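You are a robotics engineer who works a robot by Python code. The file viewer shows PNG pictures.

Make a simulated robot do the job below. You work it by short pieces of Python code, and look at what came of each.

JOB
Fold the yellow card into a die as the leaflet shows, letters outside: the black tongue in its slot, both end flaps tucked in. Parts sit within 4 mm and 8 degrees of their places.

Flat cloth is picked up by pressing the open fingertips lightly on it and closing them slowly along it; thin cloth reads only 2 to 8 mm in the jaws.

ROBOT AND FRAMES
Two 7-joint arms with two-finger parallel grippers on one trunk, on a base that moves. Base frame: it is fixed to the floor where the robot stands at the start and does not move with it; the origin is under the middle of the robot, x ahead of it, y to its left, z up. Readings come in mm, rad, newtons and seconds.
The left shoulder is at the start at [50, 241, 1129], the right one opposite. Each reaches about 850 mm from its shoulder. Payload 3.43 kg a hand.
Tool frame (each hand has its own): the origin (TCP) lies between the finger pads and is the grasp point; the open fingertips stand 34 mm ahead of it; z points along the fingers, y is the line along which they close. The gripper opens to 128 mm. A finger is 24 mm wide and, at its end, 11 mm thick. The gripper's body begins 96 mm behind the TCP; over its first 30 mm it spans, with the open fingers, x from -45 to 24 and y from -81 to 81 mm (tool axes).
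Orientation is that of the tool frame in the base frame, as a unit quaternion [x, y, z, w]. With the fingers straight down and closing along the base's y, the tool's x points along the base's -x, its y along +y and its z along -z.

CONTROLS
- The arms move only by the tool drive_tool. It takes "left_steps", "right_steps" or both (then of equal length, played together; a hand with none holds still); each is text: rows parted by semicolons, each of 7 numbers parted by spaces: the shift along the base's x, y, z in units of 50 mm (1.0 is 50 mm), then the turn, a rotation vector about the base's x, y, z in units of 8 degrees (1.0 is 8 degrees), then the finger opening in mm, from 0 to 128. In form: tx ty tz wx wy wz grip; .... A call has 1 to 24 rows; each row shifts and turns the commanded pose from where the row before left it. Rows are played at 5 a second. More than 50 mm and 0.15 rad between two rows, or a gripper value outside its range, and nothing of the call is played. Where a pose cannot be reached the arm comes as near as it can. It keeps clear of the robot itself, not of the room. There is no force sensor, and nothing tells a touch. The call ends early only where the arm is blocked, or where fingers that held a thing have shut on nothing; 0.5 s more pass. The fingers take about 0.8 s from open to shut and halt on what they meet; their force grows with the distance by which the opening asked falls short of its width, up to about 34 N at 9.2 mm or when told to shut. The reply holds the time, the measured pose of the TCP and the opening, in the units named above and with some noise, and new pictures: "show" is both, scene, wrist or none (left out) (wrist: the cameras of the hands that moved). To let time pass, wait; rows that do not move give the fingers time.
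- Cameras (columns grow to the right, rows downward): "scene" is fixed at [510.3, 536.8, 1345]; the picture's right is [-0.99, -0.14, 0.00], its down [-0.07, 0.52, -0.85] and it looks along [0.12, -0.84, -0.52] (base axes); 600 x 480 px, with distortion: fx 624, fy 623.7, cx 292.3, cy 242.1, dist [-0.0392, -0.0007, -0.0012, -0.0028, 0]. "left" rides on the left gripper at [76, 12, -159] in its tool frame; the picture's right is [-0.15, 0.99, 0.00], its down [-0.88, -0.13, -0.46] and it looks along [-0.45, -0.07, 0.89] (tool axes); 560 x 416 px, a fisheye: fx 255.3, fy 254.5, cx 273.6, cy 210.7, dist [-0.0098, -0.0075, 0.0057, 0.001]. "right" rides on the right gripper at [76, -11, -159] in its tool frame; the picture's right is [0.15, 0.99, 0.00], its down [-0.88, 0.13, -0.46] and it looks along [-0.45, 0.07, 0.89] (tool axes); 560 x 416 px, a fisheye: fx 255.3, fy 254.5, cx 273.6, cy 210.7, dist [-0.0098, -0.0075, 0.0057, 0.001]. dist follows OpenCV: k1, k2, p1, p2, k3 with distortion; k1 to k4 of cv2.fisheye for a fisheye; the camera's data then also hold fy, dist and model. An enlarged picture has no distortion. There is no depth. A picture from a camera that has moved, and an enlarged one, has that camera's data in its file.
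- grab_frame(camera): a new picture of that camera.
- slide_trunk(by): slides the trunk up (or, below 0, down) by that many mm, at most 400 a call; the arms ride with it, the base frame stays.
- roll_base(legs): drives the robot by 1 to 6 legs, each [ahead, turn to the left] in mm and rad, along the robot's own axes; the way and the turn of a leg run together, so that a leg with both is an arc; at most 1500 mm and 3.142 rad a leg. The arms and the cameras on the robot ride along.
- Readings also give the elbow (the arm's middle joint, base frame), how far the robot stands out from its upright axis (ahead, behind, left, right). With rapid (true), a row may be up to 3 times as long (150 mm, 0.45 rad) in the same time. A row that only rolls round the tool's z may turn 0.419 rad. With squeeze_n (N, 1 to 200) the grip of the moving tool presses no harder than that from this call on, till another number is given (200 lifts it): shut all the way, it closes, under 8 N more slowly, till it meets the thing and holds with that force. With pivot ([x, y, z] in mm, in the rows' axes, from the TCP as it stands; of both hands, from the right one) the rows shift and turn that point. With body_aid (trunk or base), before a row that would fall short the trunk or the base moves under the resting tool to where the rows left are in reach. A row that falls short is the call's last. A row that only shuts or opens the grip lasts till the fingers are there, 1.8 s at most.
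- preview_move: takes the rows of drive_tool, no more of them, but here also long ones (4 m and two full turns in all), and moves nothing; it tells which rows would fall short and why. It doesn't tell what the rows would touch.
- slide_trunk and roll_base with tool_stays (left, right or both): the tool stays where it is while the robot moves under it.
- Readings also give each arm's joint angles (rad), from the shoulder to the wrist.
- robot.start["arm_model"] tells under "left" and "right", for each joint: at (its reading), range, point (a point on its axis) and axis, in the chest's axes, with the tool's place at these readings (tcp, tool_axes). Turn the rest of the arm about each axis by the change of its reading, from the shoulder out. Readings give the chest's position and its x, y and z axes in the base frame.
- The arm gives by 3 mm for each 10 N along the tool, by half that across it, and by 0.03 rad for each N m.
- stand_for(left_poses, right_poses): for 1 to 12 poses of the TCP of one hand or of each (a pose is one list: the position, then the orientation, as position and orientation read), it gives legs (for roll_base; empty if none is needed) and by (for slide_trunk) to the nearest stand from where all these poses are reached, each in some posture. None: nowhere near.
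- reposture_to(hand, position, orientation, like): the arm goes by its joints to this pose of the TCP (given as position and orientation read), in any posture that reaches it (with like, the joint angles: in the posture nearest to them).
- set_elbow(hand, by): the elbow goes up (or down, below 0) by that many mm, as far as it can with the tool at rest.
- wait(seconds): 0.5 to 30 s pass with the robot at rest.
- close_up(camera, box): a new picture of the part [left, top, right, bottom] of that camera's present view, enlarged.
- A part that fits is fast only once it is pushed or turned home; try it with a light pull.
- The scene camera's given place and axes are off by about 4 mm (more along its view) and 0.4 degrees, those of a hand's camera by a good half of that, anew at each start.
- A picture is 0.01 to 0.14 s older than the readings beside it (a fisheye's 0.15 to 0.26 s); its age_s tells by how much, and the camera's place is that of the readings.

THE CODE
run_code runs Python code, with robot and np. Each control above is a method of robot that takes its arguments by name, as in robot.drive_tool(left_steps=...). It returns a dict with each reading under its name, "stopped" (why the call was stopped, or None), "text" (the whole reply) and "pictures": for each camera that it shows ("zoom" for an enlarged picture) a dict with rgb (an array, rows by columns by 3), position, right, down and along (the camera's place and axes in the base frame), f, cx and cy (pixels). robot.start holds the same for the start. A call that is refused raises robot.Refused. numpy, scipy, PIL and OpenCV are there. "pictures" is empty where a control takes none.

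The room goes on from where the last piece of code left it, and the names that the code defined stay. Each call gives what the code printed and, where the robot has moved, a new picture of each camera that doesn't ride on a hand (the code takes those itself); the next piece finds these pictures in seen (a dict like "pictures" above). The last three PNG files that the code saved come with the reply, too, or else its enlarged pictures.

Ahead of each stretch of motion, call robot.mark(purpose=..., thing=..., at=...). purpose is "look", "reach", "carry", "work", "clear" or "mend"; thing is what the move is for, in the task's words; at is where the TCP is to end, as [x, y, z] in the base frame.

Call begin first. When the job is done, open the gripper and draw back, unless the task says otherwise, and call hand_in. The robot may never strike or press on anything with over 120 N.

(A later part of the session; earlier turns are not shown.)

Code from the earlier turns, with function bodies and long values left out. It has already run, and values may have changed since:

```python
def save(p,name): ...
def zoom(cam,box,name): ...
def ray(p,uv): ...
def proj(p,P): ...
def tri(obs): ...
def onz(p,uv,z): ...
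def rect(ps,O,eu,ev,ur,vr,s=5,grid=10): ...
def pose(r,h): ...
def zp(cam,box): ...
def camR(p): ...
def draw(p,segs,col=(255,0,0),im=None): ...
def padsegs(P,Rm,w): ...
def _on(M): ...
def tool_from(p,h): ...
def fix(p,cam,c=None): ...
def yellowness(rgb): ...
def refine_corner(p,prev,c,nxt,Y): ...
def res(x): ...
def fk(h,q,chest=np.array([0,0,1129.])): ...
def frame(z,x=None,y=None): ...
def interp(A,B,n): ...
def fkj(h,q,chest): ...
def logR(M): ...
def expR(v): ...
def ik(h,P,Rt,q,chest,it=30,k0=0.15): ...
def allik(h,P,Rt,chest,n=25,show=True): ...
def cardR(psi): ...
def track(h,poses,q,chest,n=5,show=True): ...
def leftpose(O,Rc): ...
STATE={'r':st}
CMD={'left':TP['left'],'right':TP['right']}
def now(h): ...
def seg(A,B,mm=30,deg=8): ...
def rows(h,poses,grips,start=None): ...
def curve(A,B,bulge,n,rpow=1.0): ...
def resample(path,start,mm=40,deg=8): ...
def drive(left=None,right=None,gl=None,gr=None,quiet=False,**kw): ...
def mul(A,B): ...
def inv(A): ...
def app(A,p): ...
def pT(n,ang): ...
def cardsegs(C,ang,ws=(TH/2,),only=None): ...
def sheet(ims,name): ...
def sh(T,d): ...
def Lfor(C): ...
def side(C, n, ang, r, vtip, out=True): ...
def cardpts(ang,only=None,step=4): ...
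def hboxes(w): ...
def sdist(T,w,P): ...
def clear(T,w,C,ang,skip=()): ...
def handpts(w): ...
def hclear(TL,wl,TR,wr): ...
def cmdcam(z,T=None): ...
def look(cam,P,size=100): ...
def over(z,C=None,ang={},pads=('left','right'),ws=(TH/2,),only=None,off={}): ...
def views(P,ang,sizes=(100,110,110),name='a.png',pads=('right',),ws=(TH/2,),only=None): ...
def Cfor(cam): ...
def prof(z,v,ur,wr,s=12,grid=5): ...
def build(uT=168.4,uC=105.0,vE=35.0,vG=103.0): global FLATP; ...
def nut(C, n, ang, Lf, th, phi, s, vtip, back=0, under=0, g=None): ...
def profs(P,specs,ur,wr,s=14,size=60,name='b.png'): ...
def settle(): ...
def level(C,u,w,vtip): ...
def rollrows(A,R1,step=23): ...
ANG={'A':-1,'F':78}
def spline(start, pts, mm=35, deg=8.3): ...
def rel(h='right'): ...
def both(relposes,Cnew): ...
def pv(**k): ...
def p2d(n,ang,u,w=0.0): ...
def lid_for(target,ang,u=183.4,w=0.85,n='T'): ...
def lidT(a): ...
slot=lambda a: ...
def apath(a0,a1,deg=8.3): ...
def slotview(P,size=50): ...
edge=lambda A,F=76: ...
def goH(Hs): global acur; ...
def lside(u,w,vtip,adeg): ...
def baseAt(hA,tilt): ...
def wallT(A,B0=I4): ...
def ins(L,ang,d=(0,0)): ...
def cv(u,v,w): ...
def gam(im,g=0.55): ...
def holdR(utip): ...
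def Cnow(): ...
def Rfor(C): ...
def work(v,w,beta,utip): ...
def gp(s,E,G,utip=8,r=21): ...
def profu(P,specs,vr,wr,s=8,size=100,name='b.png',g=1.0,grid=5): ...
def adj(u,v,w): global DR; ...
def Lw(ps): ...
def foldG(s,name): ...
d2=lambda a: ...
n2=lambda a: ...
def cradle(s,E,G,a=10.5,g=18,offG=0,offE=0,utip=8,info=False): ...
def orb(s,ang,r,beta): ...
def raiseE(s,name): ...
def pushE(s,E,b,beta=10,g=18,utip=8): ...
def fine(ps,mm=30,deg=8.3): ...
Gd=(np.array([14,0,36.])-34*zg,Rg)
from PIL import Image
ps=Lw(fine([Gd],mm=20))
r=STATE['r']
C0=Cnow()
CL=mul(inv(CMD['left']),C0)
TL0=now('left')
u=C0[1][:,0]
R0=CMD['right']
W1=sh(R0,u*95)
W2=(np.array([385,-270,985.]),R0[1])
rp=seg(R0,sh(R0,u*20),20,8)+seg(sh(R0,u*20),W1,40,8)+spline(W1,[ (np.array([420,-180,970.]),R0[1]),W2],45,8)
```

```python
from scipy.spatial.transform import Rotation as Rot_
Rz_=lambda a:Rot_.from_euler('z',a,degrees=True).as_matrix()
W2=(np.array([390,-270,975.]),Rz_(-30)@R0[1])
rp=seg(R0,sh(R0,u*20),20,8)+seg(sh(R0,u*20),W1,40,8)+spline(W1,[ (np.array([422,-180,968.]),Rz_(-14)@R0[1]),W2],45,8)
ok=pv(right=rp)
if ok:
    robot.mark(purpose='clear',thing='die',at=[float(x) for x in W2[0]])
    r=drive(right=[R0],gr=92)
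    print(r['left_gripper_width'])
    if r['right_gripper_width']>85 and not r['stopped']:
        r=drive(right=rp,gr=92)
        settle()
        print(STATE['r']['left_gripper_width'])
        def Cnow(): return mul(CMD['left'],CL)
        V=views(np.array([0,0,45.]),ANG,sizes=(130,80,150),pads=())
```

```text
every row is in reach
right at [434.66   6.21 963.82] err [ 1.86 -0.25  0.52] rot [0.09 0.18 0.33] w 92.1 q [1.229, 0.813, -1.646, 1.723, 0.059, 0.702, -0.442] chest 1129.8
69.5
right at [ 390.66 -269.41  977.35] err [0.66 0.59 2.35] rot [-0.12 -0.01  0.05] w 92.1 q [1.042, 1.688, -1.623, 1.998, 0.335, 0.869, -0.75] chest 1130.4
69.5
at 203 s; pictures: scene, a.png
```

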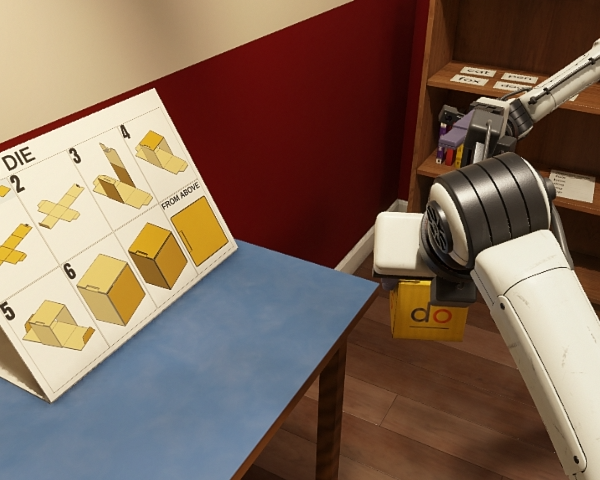

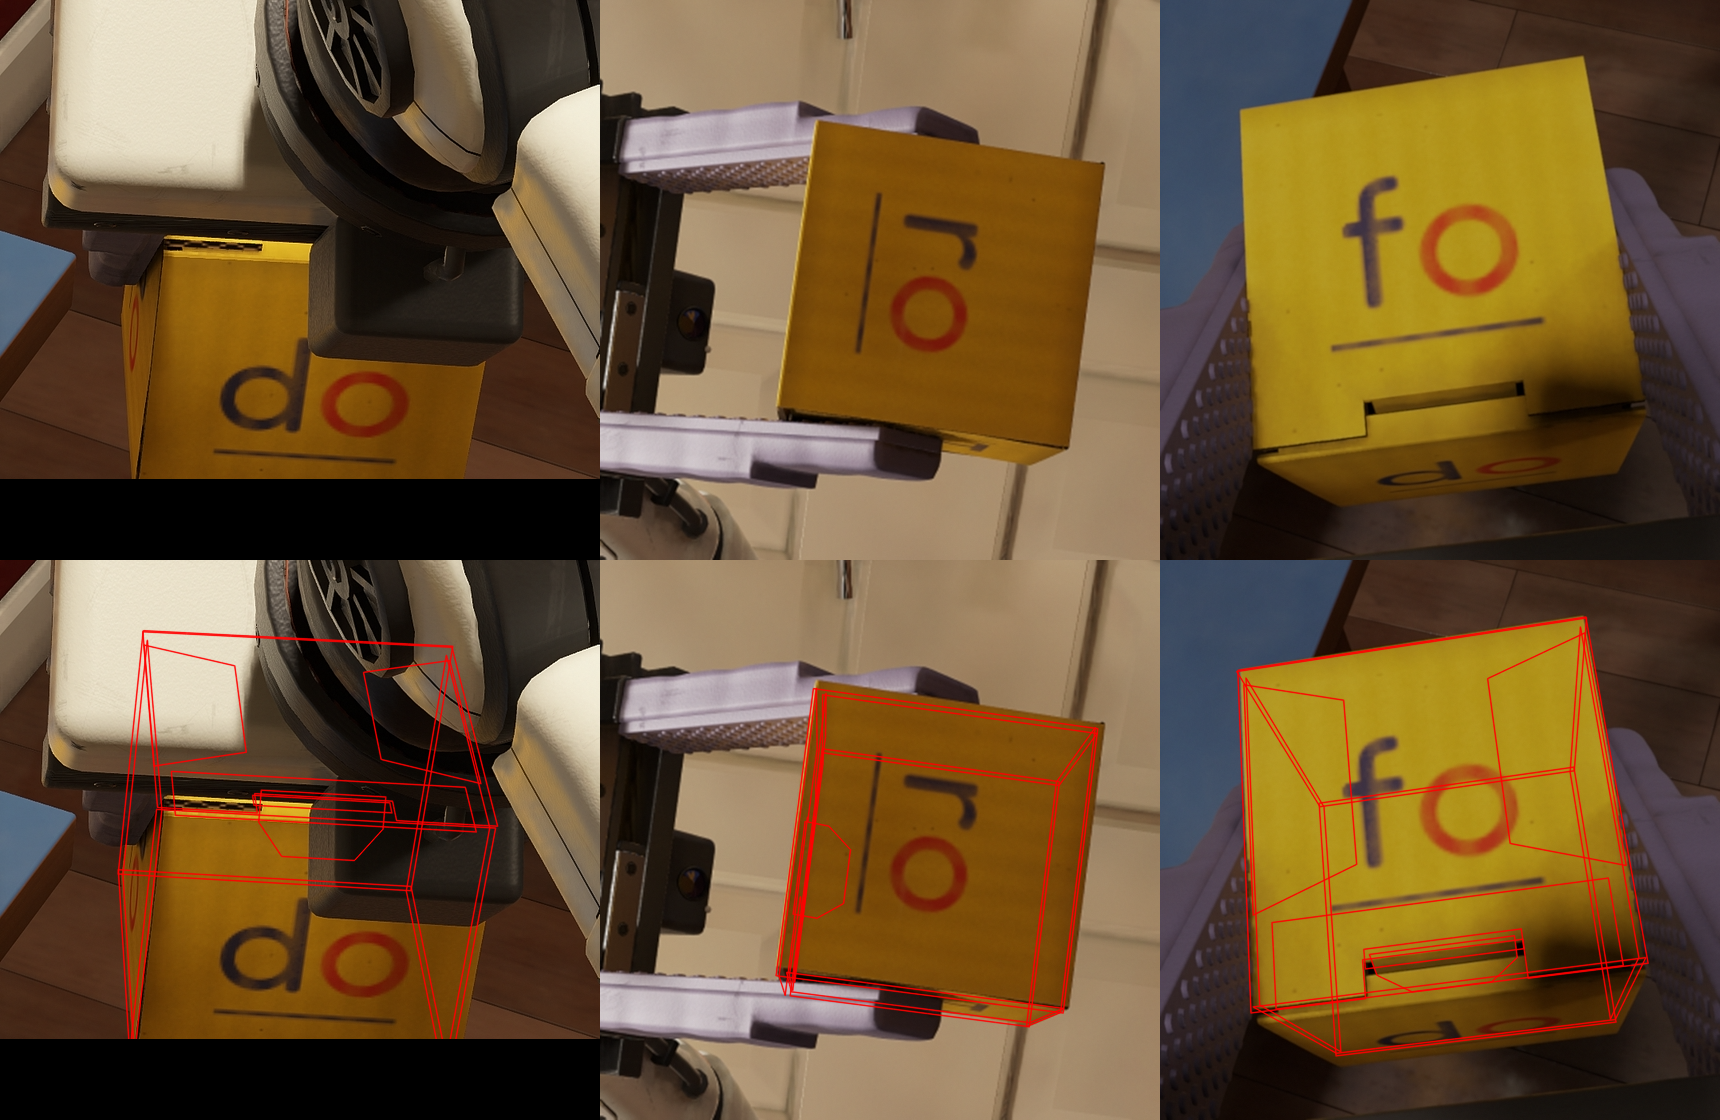

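```python
def plan(xy,yaw,dz=5):
    CP=(np.array([xy[0],xy[1],759.4]),cardR(yaw)); TP=mul(CP,inv(CL))
    A=CMD['left']
    mid=interp(A,TP,0.7); mid=(np.array([mid[0][0],mid[0][1],915.]),interp(A,TP,0.72)[1])
    up=sh(TP,np.array([-4,2,35.]))
    ps=spline(A,[mid,up],36,7)+[sh(TP,np.array([0,0,17.])),sh(TP,np.array([0,0,9.])),sh(TP,np.array([0,0,dz]))]
    return CP,TP,ps
for xy in [(650,-110),(632,-120)]:
    CP,TP,ps=plan(xy,45); print(xy,len(ps),TP[0]); print(pv(left=ps+[TP]))
CP,TP,ps=plan((650,-110),45)
for p in ps: print(np.round(p[0]),np.round(p[1][:,2],2))
```

```text
Traceback (most recent call last):
  File "code96", line 9, in <module>
    CP,TP,ps=plan(xy,45); print(xy,len(ps),TP[0]); print(pv(left=ps+[TP]))
             ~~~~^^^^^^^
  File "code96", line 4, in plan
    mid=interp(A,TP,0.7); mid=(np.array([mid[0][0],mid[0][1],915.]),interp(A,TP,0.72)[1])
  File "code14", line 27, in interp
    sl=Slerp([0,1],Rot.from_matrix([A[1],B[1]])); return [(A[0]+(B[0]-A[0])*t,sl(t).as_matrix()) for t in np.linspace(0,1,n+1)[1:]]
                                                                                                          ~~~~~~~~~~~^^^^^^^^^
TypeError: 'float' object cannot be interpreted as an integer
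at 203 s; pictures: none, as the robot has not moved
```

```python
def plan(xy,yaw,dz=5):
    CP=(np.array([xy[0],xy[1],759.4]),cardR(yaw)); TP=mul(CP,inv(CL))
    A=CMD['left']
    mid=interp(A,TP,10)[6]; mid=(np.array([mid[0][0],mid[0][1],925.]),mid[1])
    up=sh(TP,np.array([-4,2,35.]))
    ps=spline(A,[mid,up],36,7)+[sh(TP,np.array([0,0,17.])),sh(TP,np.array([0,0,9.])),sh(TP,np.array([0,0,dz]))]
    return CP,TP,ps
for xy in [(650,-110),(632,-120)]:
    CP,TP,ps=plan(xy,45); print(xy,len(ps),TP[0]); print(pv(left=ps+[TP]))
CP,TP,ps=plan((650,-110),45)
for p in ps: print(np.round(p[0]),np.round(p[1][:,2],2))
```

```text
(650, -110) 11 [ 642.9  -102.9   819.44]
every row is in reach
True
(632, -120) 11 [ 624.9  -112.9   819.44]
every row is in reach
True
[467.  -6. 984.] [ 0.09 -0.7  -0.71]
[496. -22. 975.] [ 0.16 -0.69 -0.71]
[524. -37. 962.] [ 0.23 -0.67 -0.71]
[551. -52. 946.] [ 0.3  -0.64 -0.71]
[577. -66. 928.] [ 0.36 -0.61 -0.71]
[600. -80. 907.] [ 0.42 -0.57 -0.71]
[621. -91. 882.] [ 0.46 -0.54 -0.71]
[ 639. -101.  854.] [ 0.5  -0.5  -0.71]
[ 643. -103.  836.] [ 0.5  -0.5  -0.71]
[ 643. -103.  828.] [ 0.5  -0.5  -0.71]
[ 643. -103.  824.] [ 0.5  -0.5  -0.71]
at 203 s; pictures: scene
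```

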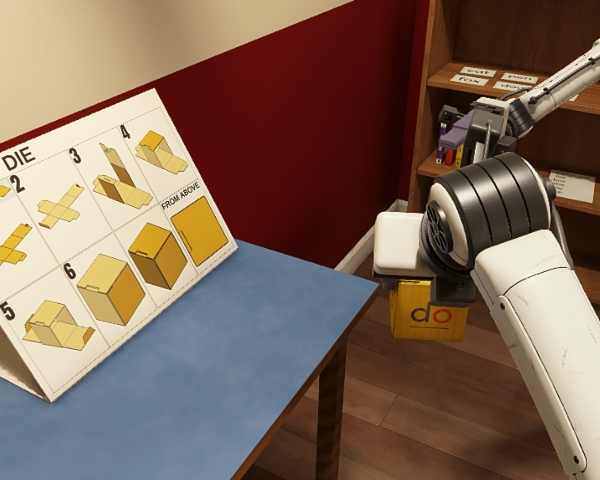

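```python
robot.mark(purpose='carry',thing='die',at=[float(x) for x in TP[0]])
r=drive(left=ps)
settle()
print(now('left'),STATE['r']['left_gripper_width'])
V=views(np.array([0,0,30.]),ANG,sizes=(130,80,150),pads=())
```

```text
left at [ 642.14 -105.43  823.19] err [-0.76 -2.53 -1.25] rot [-0.21 -0.3   0.01] w 69.5 q [1.033, 0.045, -1.119, 1.087, -2.339, 0.86, 0.138] chest 1130.4
(array([ 642.01, -105.46,  823.38]), array([[ 0.5 , -0.71,  0.5 ],
       [-0.5 , -0.71, -0.5 ],
       [ 0.71, -0.  , -0.7 ]])) 69.5
at 206 s; pictures: scene, a.png
```

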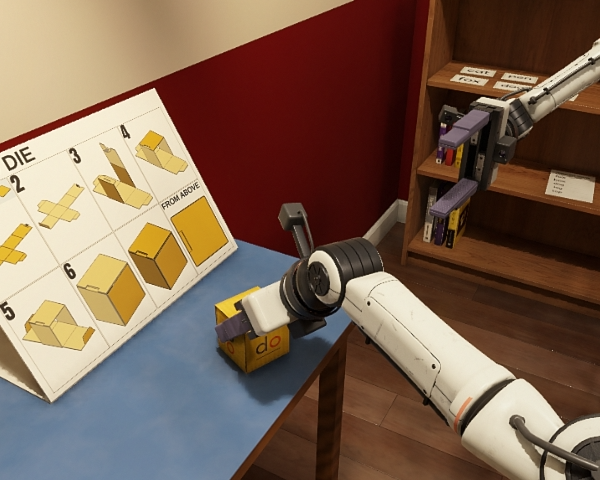

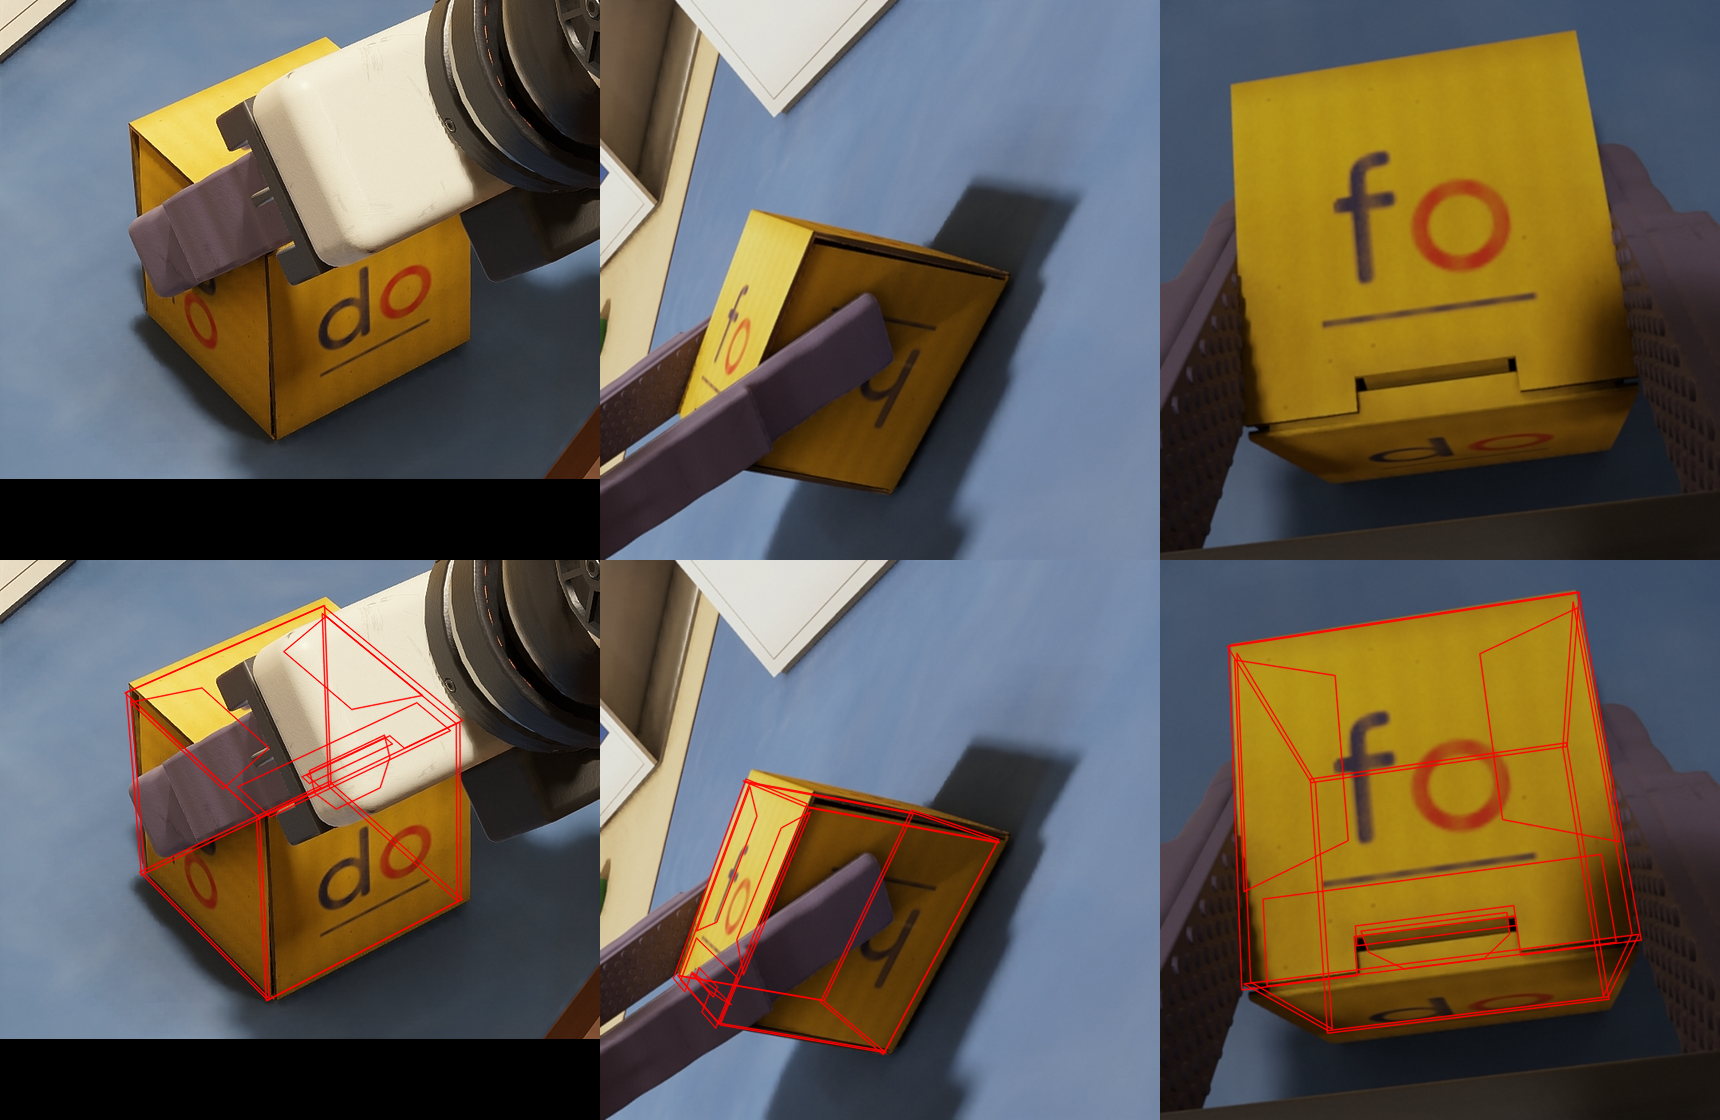

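```python
r=drive(left=[sh(TP,np.array([0,0,2.])),TP])
print(now('left'),STATE['r']['left_gripper_width'])
V=views(np.array([0,0,30.]),ANG,sizes=(130,80,150),pads=())
```

```text
left at [ 641.33 -105.58  823.03] err [-1.56 -2.68  3.59] rot [-0.06 -0.45 -0.09] w 69.5 q [1.03, 0.042, -1.122, 1.082, -2.342, 0.853, 0.136] chest 1129.7
(array([ 641.33, -105.58,  823.03]), array([[ 0.49, -0.71,  0.5 ],
       [-0.5 , -0.71, -0.5 ],
       [ 0.71, -0.  , -0.7 ]])) 69.5
at 207 s; pictures: scene, a.png
```

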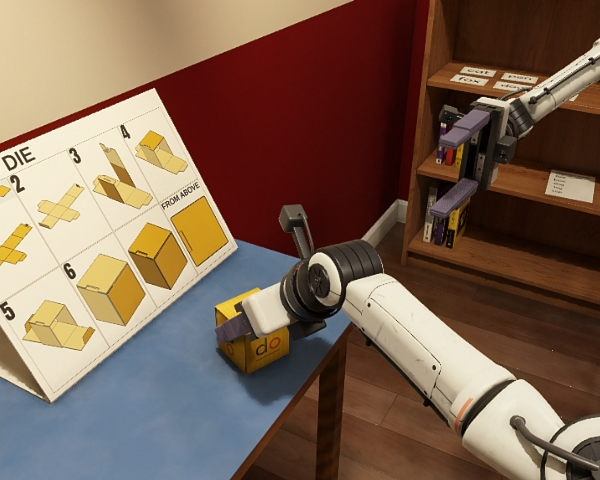

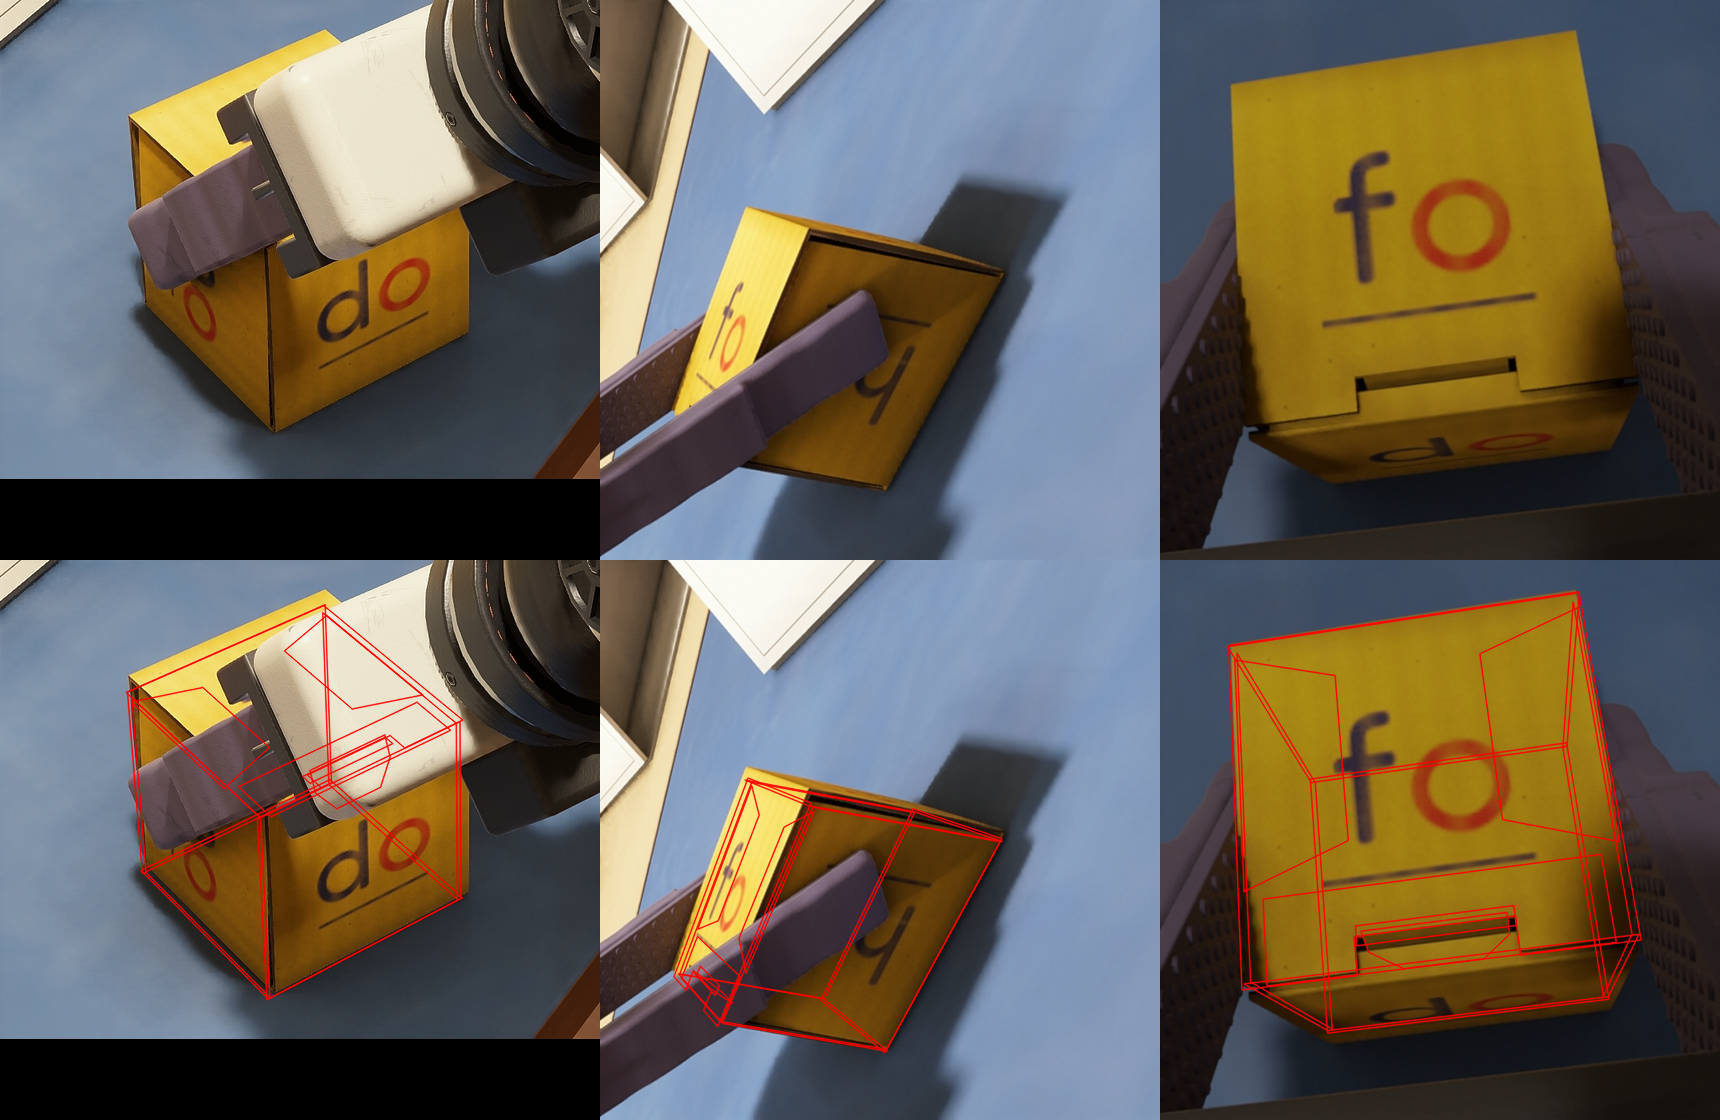

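```python
C=Cnow()
z1=look('right',app(C,np.array([0,-35,5.])),50); z2=look('scene',app(C,np.array([-20,20,10.])),100)
Image.fromarray(np.hstack([z1['rgb'][:480],z2['rgb'][:480]])).save('a.png')
Image.fromarray(z1['rgb']).save('b.png')
print([robot.grab_frame(camera='scene').get('left_position') for _ in range(4)])
```

```text
Traceback (most recent call last):
  File "code100", line 3, in <module>
    Image.fromarray(np.hstack([z1['rgb'][:480],z2['rgb'][:480]])).save('a.png')
                    ~~~~~~~~~^^^^^^^^^^^^^^^^^^^^^^^^^^^^^^^^^^^
ValueError: all the input array dimensions except for the concatenation axis must match exactly, but along dimension 0, the array at index 0 has size 480 and the array at index 1 has size 479
at 207 s; pictures: 983_zoom.png, 985_zoom.png
```

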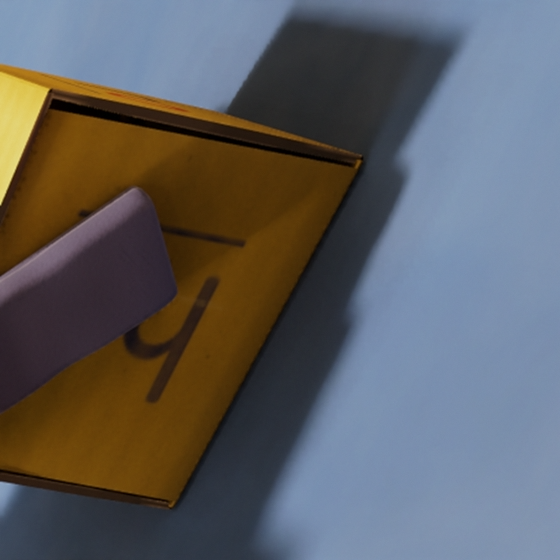

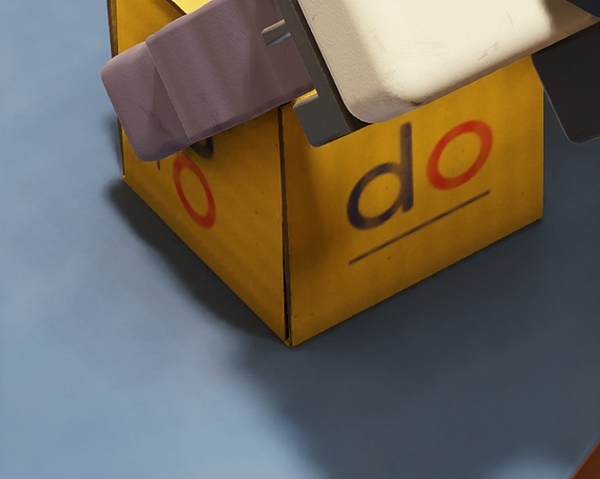

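```python
az=TP[1][:,2]
back=[sh(TP,-az*d+np.array([0,0,2.])) for d in (12,35,65,100)]
E=(TP[0]-az*100+np.array([-100,110,60.]),TP[1])
back+=seg(back[-1],E,42,8)
if pv(left=back):
    robot.mark(purpose='clear',thing='die',at=[float(x) for x in E[0]])
    r=drive(left=[sh(TP,np.array([0,0,1.]))]*3+back,gl=96)
    settle()
    Cfin=CP
    def Cnow(): return Cfin
    V=views(np.array([0,0,35.]),ANG,sizes=(120,70,70),pads=())
```

```text
every row is in reach
left at [493.12  53.83 946.81] err [ 0.22 -3.27 -3.35] rot [-0.18 -0.22 -0.02] w 96.3 q [0.942, 0.681, -0.902, 2.131, -2.194, 1.278, 0.408] chest 1128.8
at 210 s; pictures: scene, a.png
```

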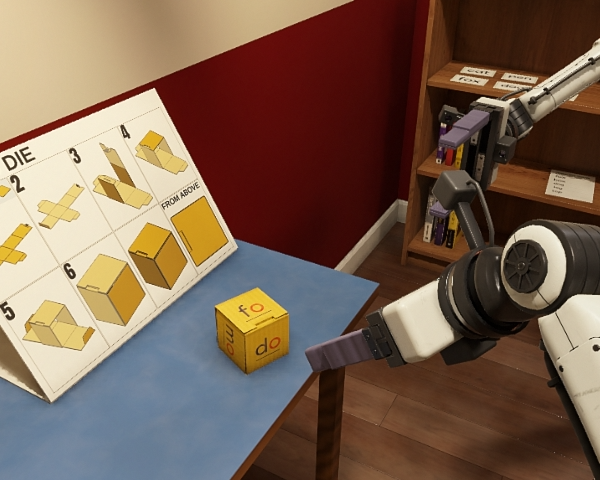

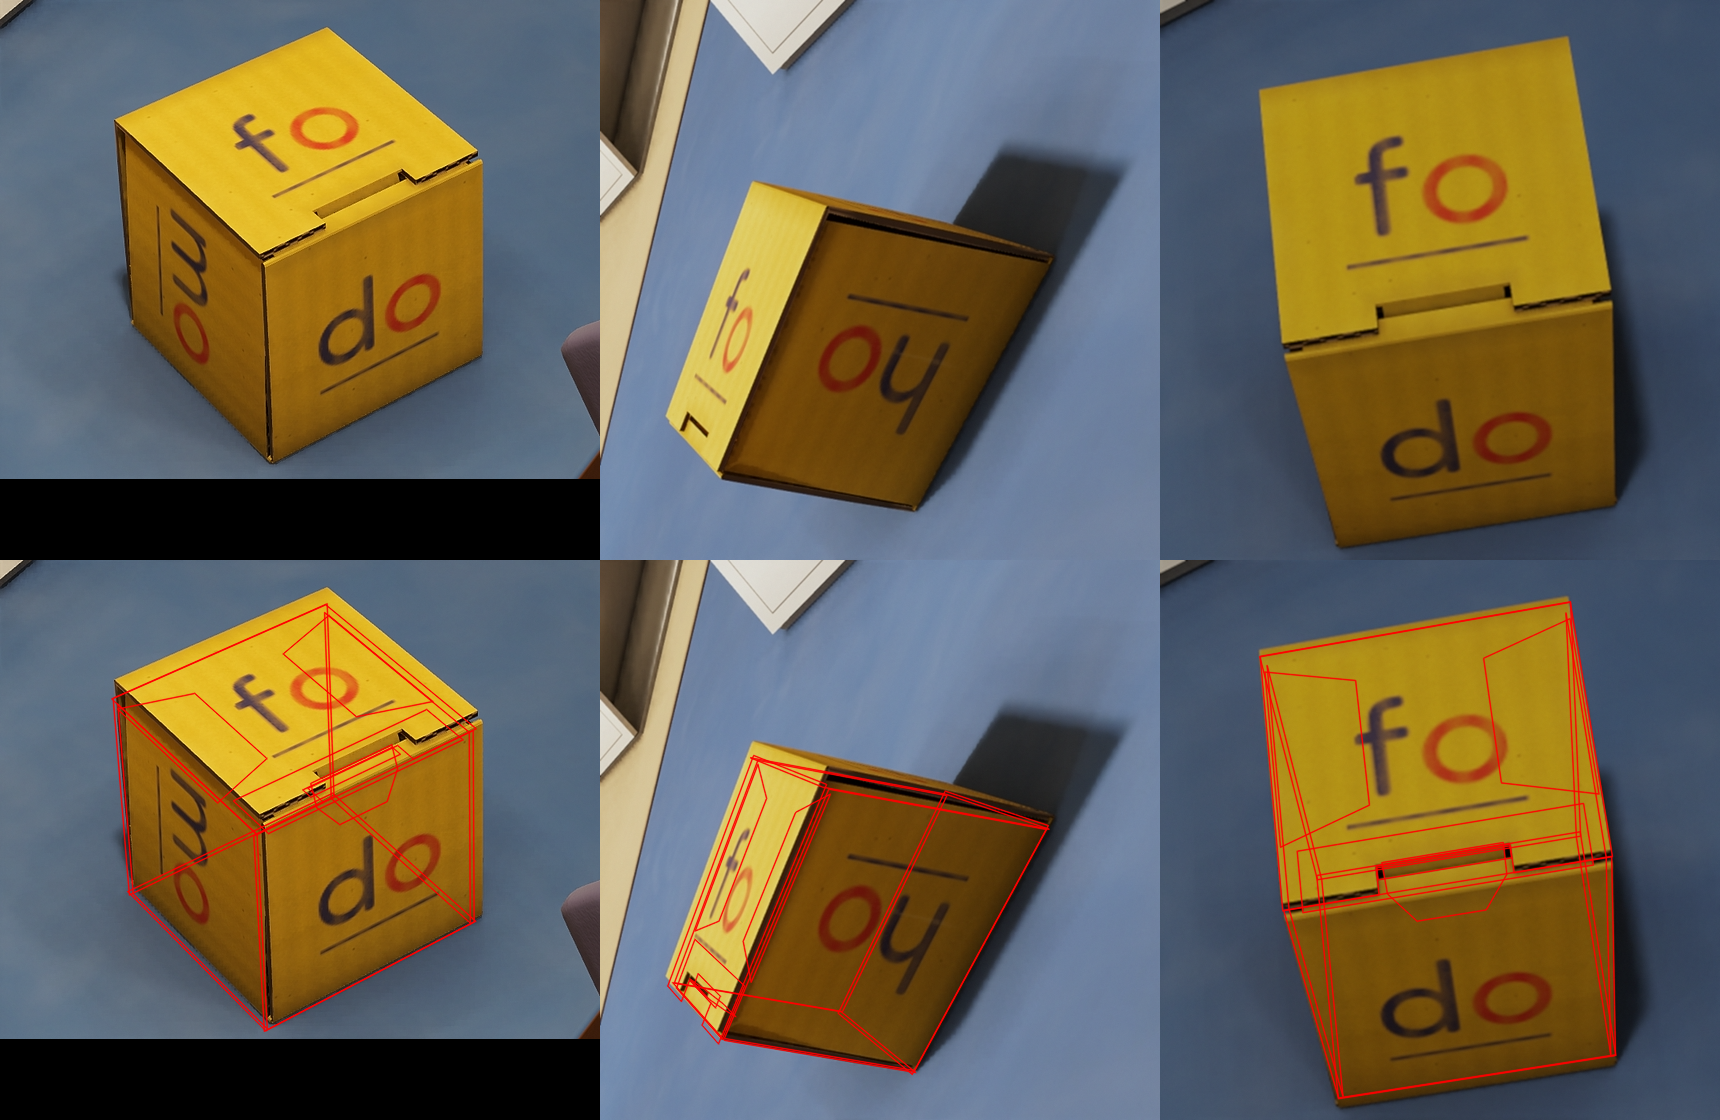

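```python
a=zoom('scene',[200,280,320,376],'d0.png')['rgb'].astype(float)
robot.wait(seconds=3)
b=zoom('scene',[200,280,320,376],'d1.png')['rgb'].astype(float)
import cv2
d=np.abs(cv2.GaussianBlur(a,(5,5),0)-cv2.GaussianBlur(b,(5,5),0)).max(2)
print('pixels changed',(d>40).sum(), d.max())
zoom('scene',[65,185,245,329],'l.png')
z=look('left',app(Cfin,np.array([-35,0,68.])),46); Image.fromarray(z['rgb']).save('t.png')
```

```text
pixels changed 0 13.35546875
at 213 s; pictures: scene, d1.png, l.png, t.png
```

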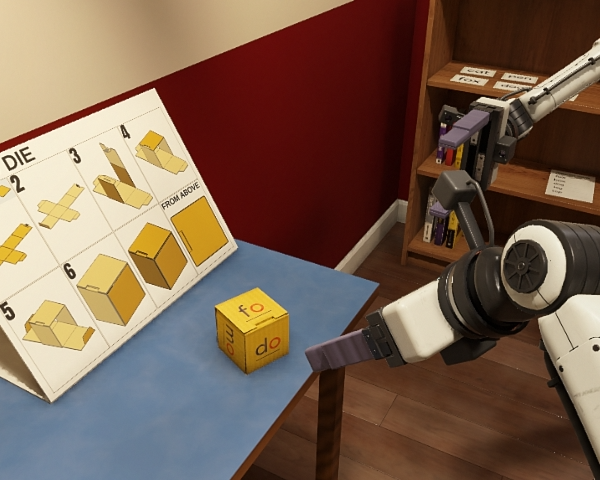

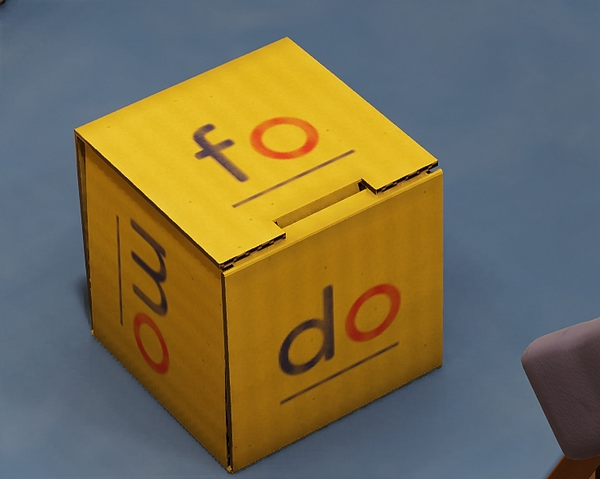

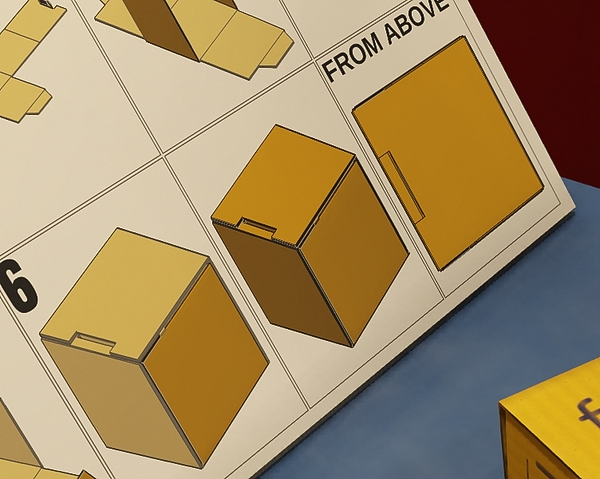

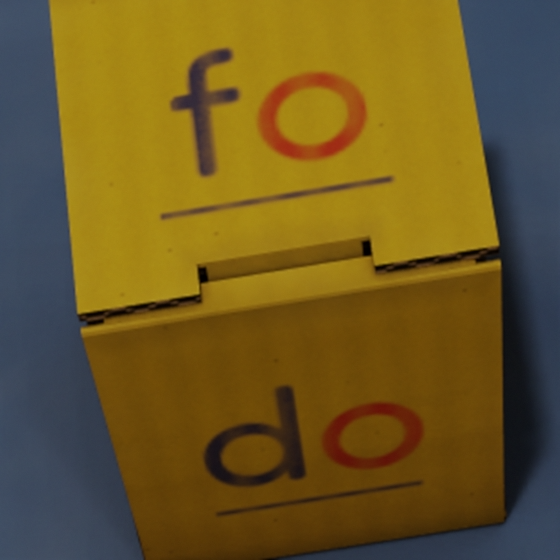

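Request:
hand_in()

```text
Handed in.
```

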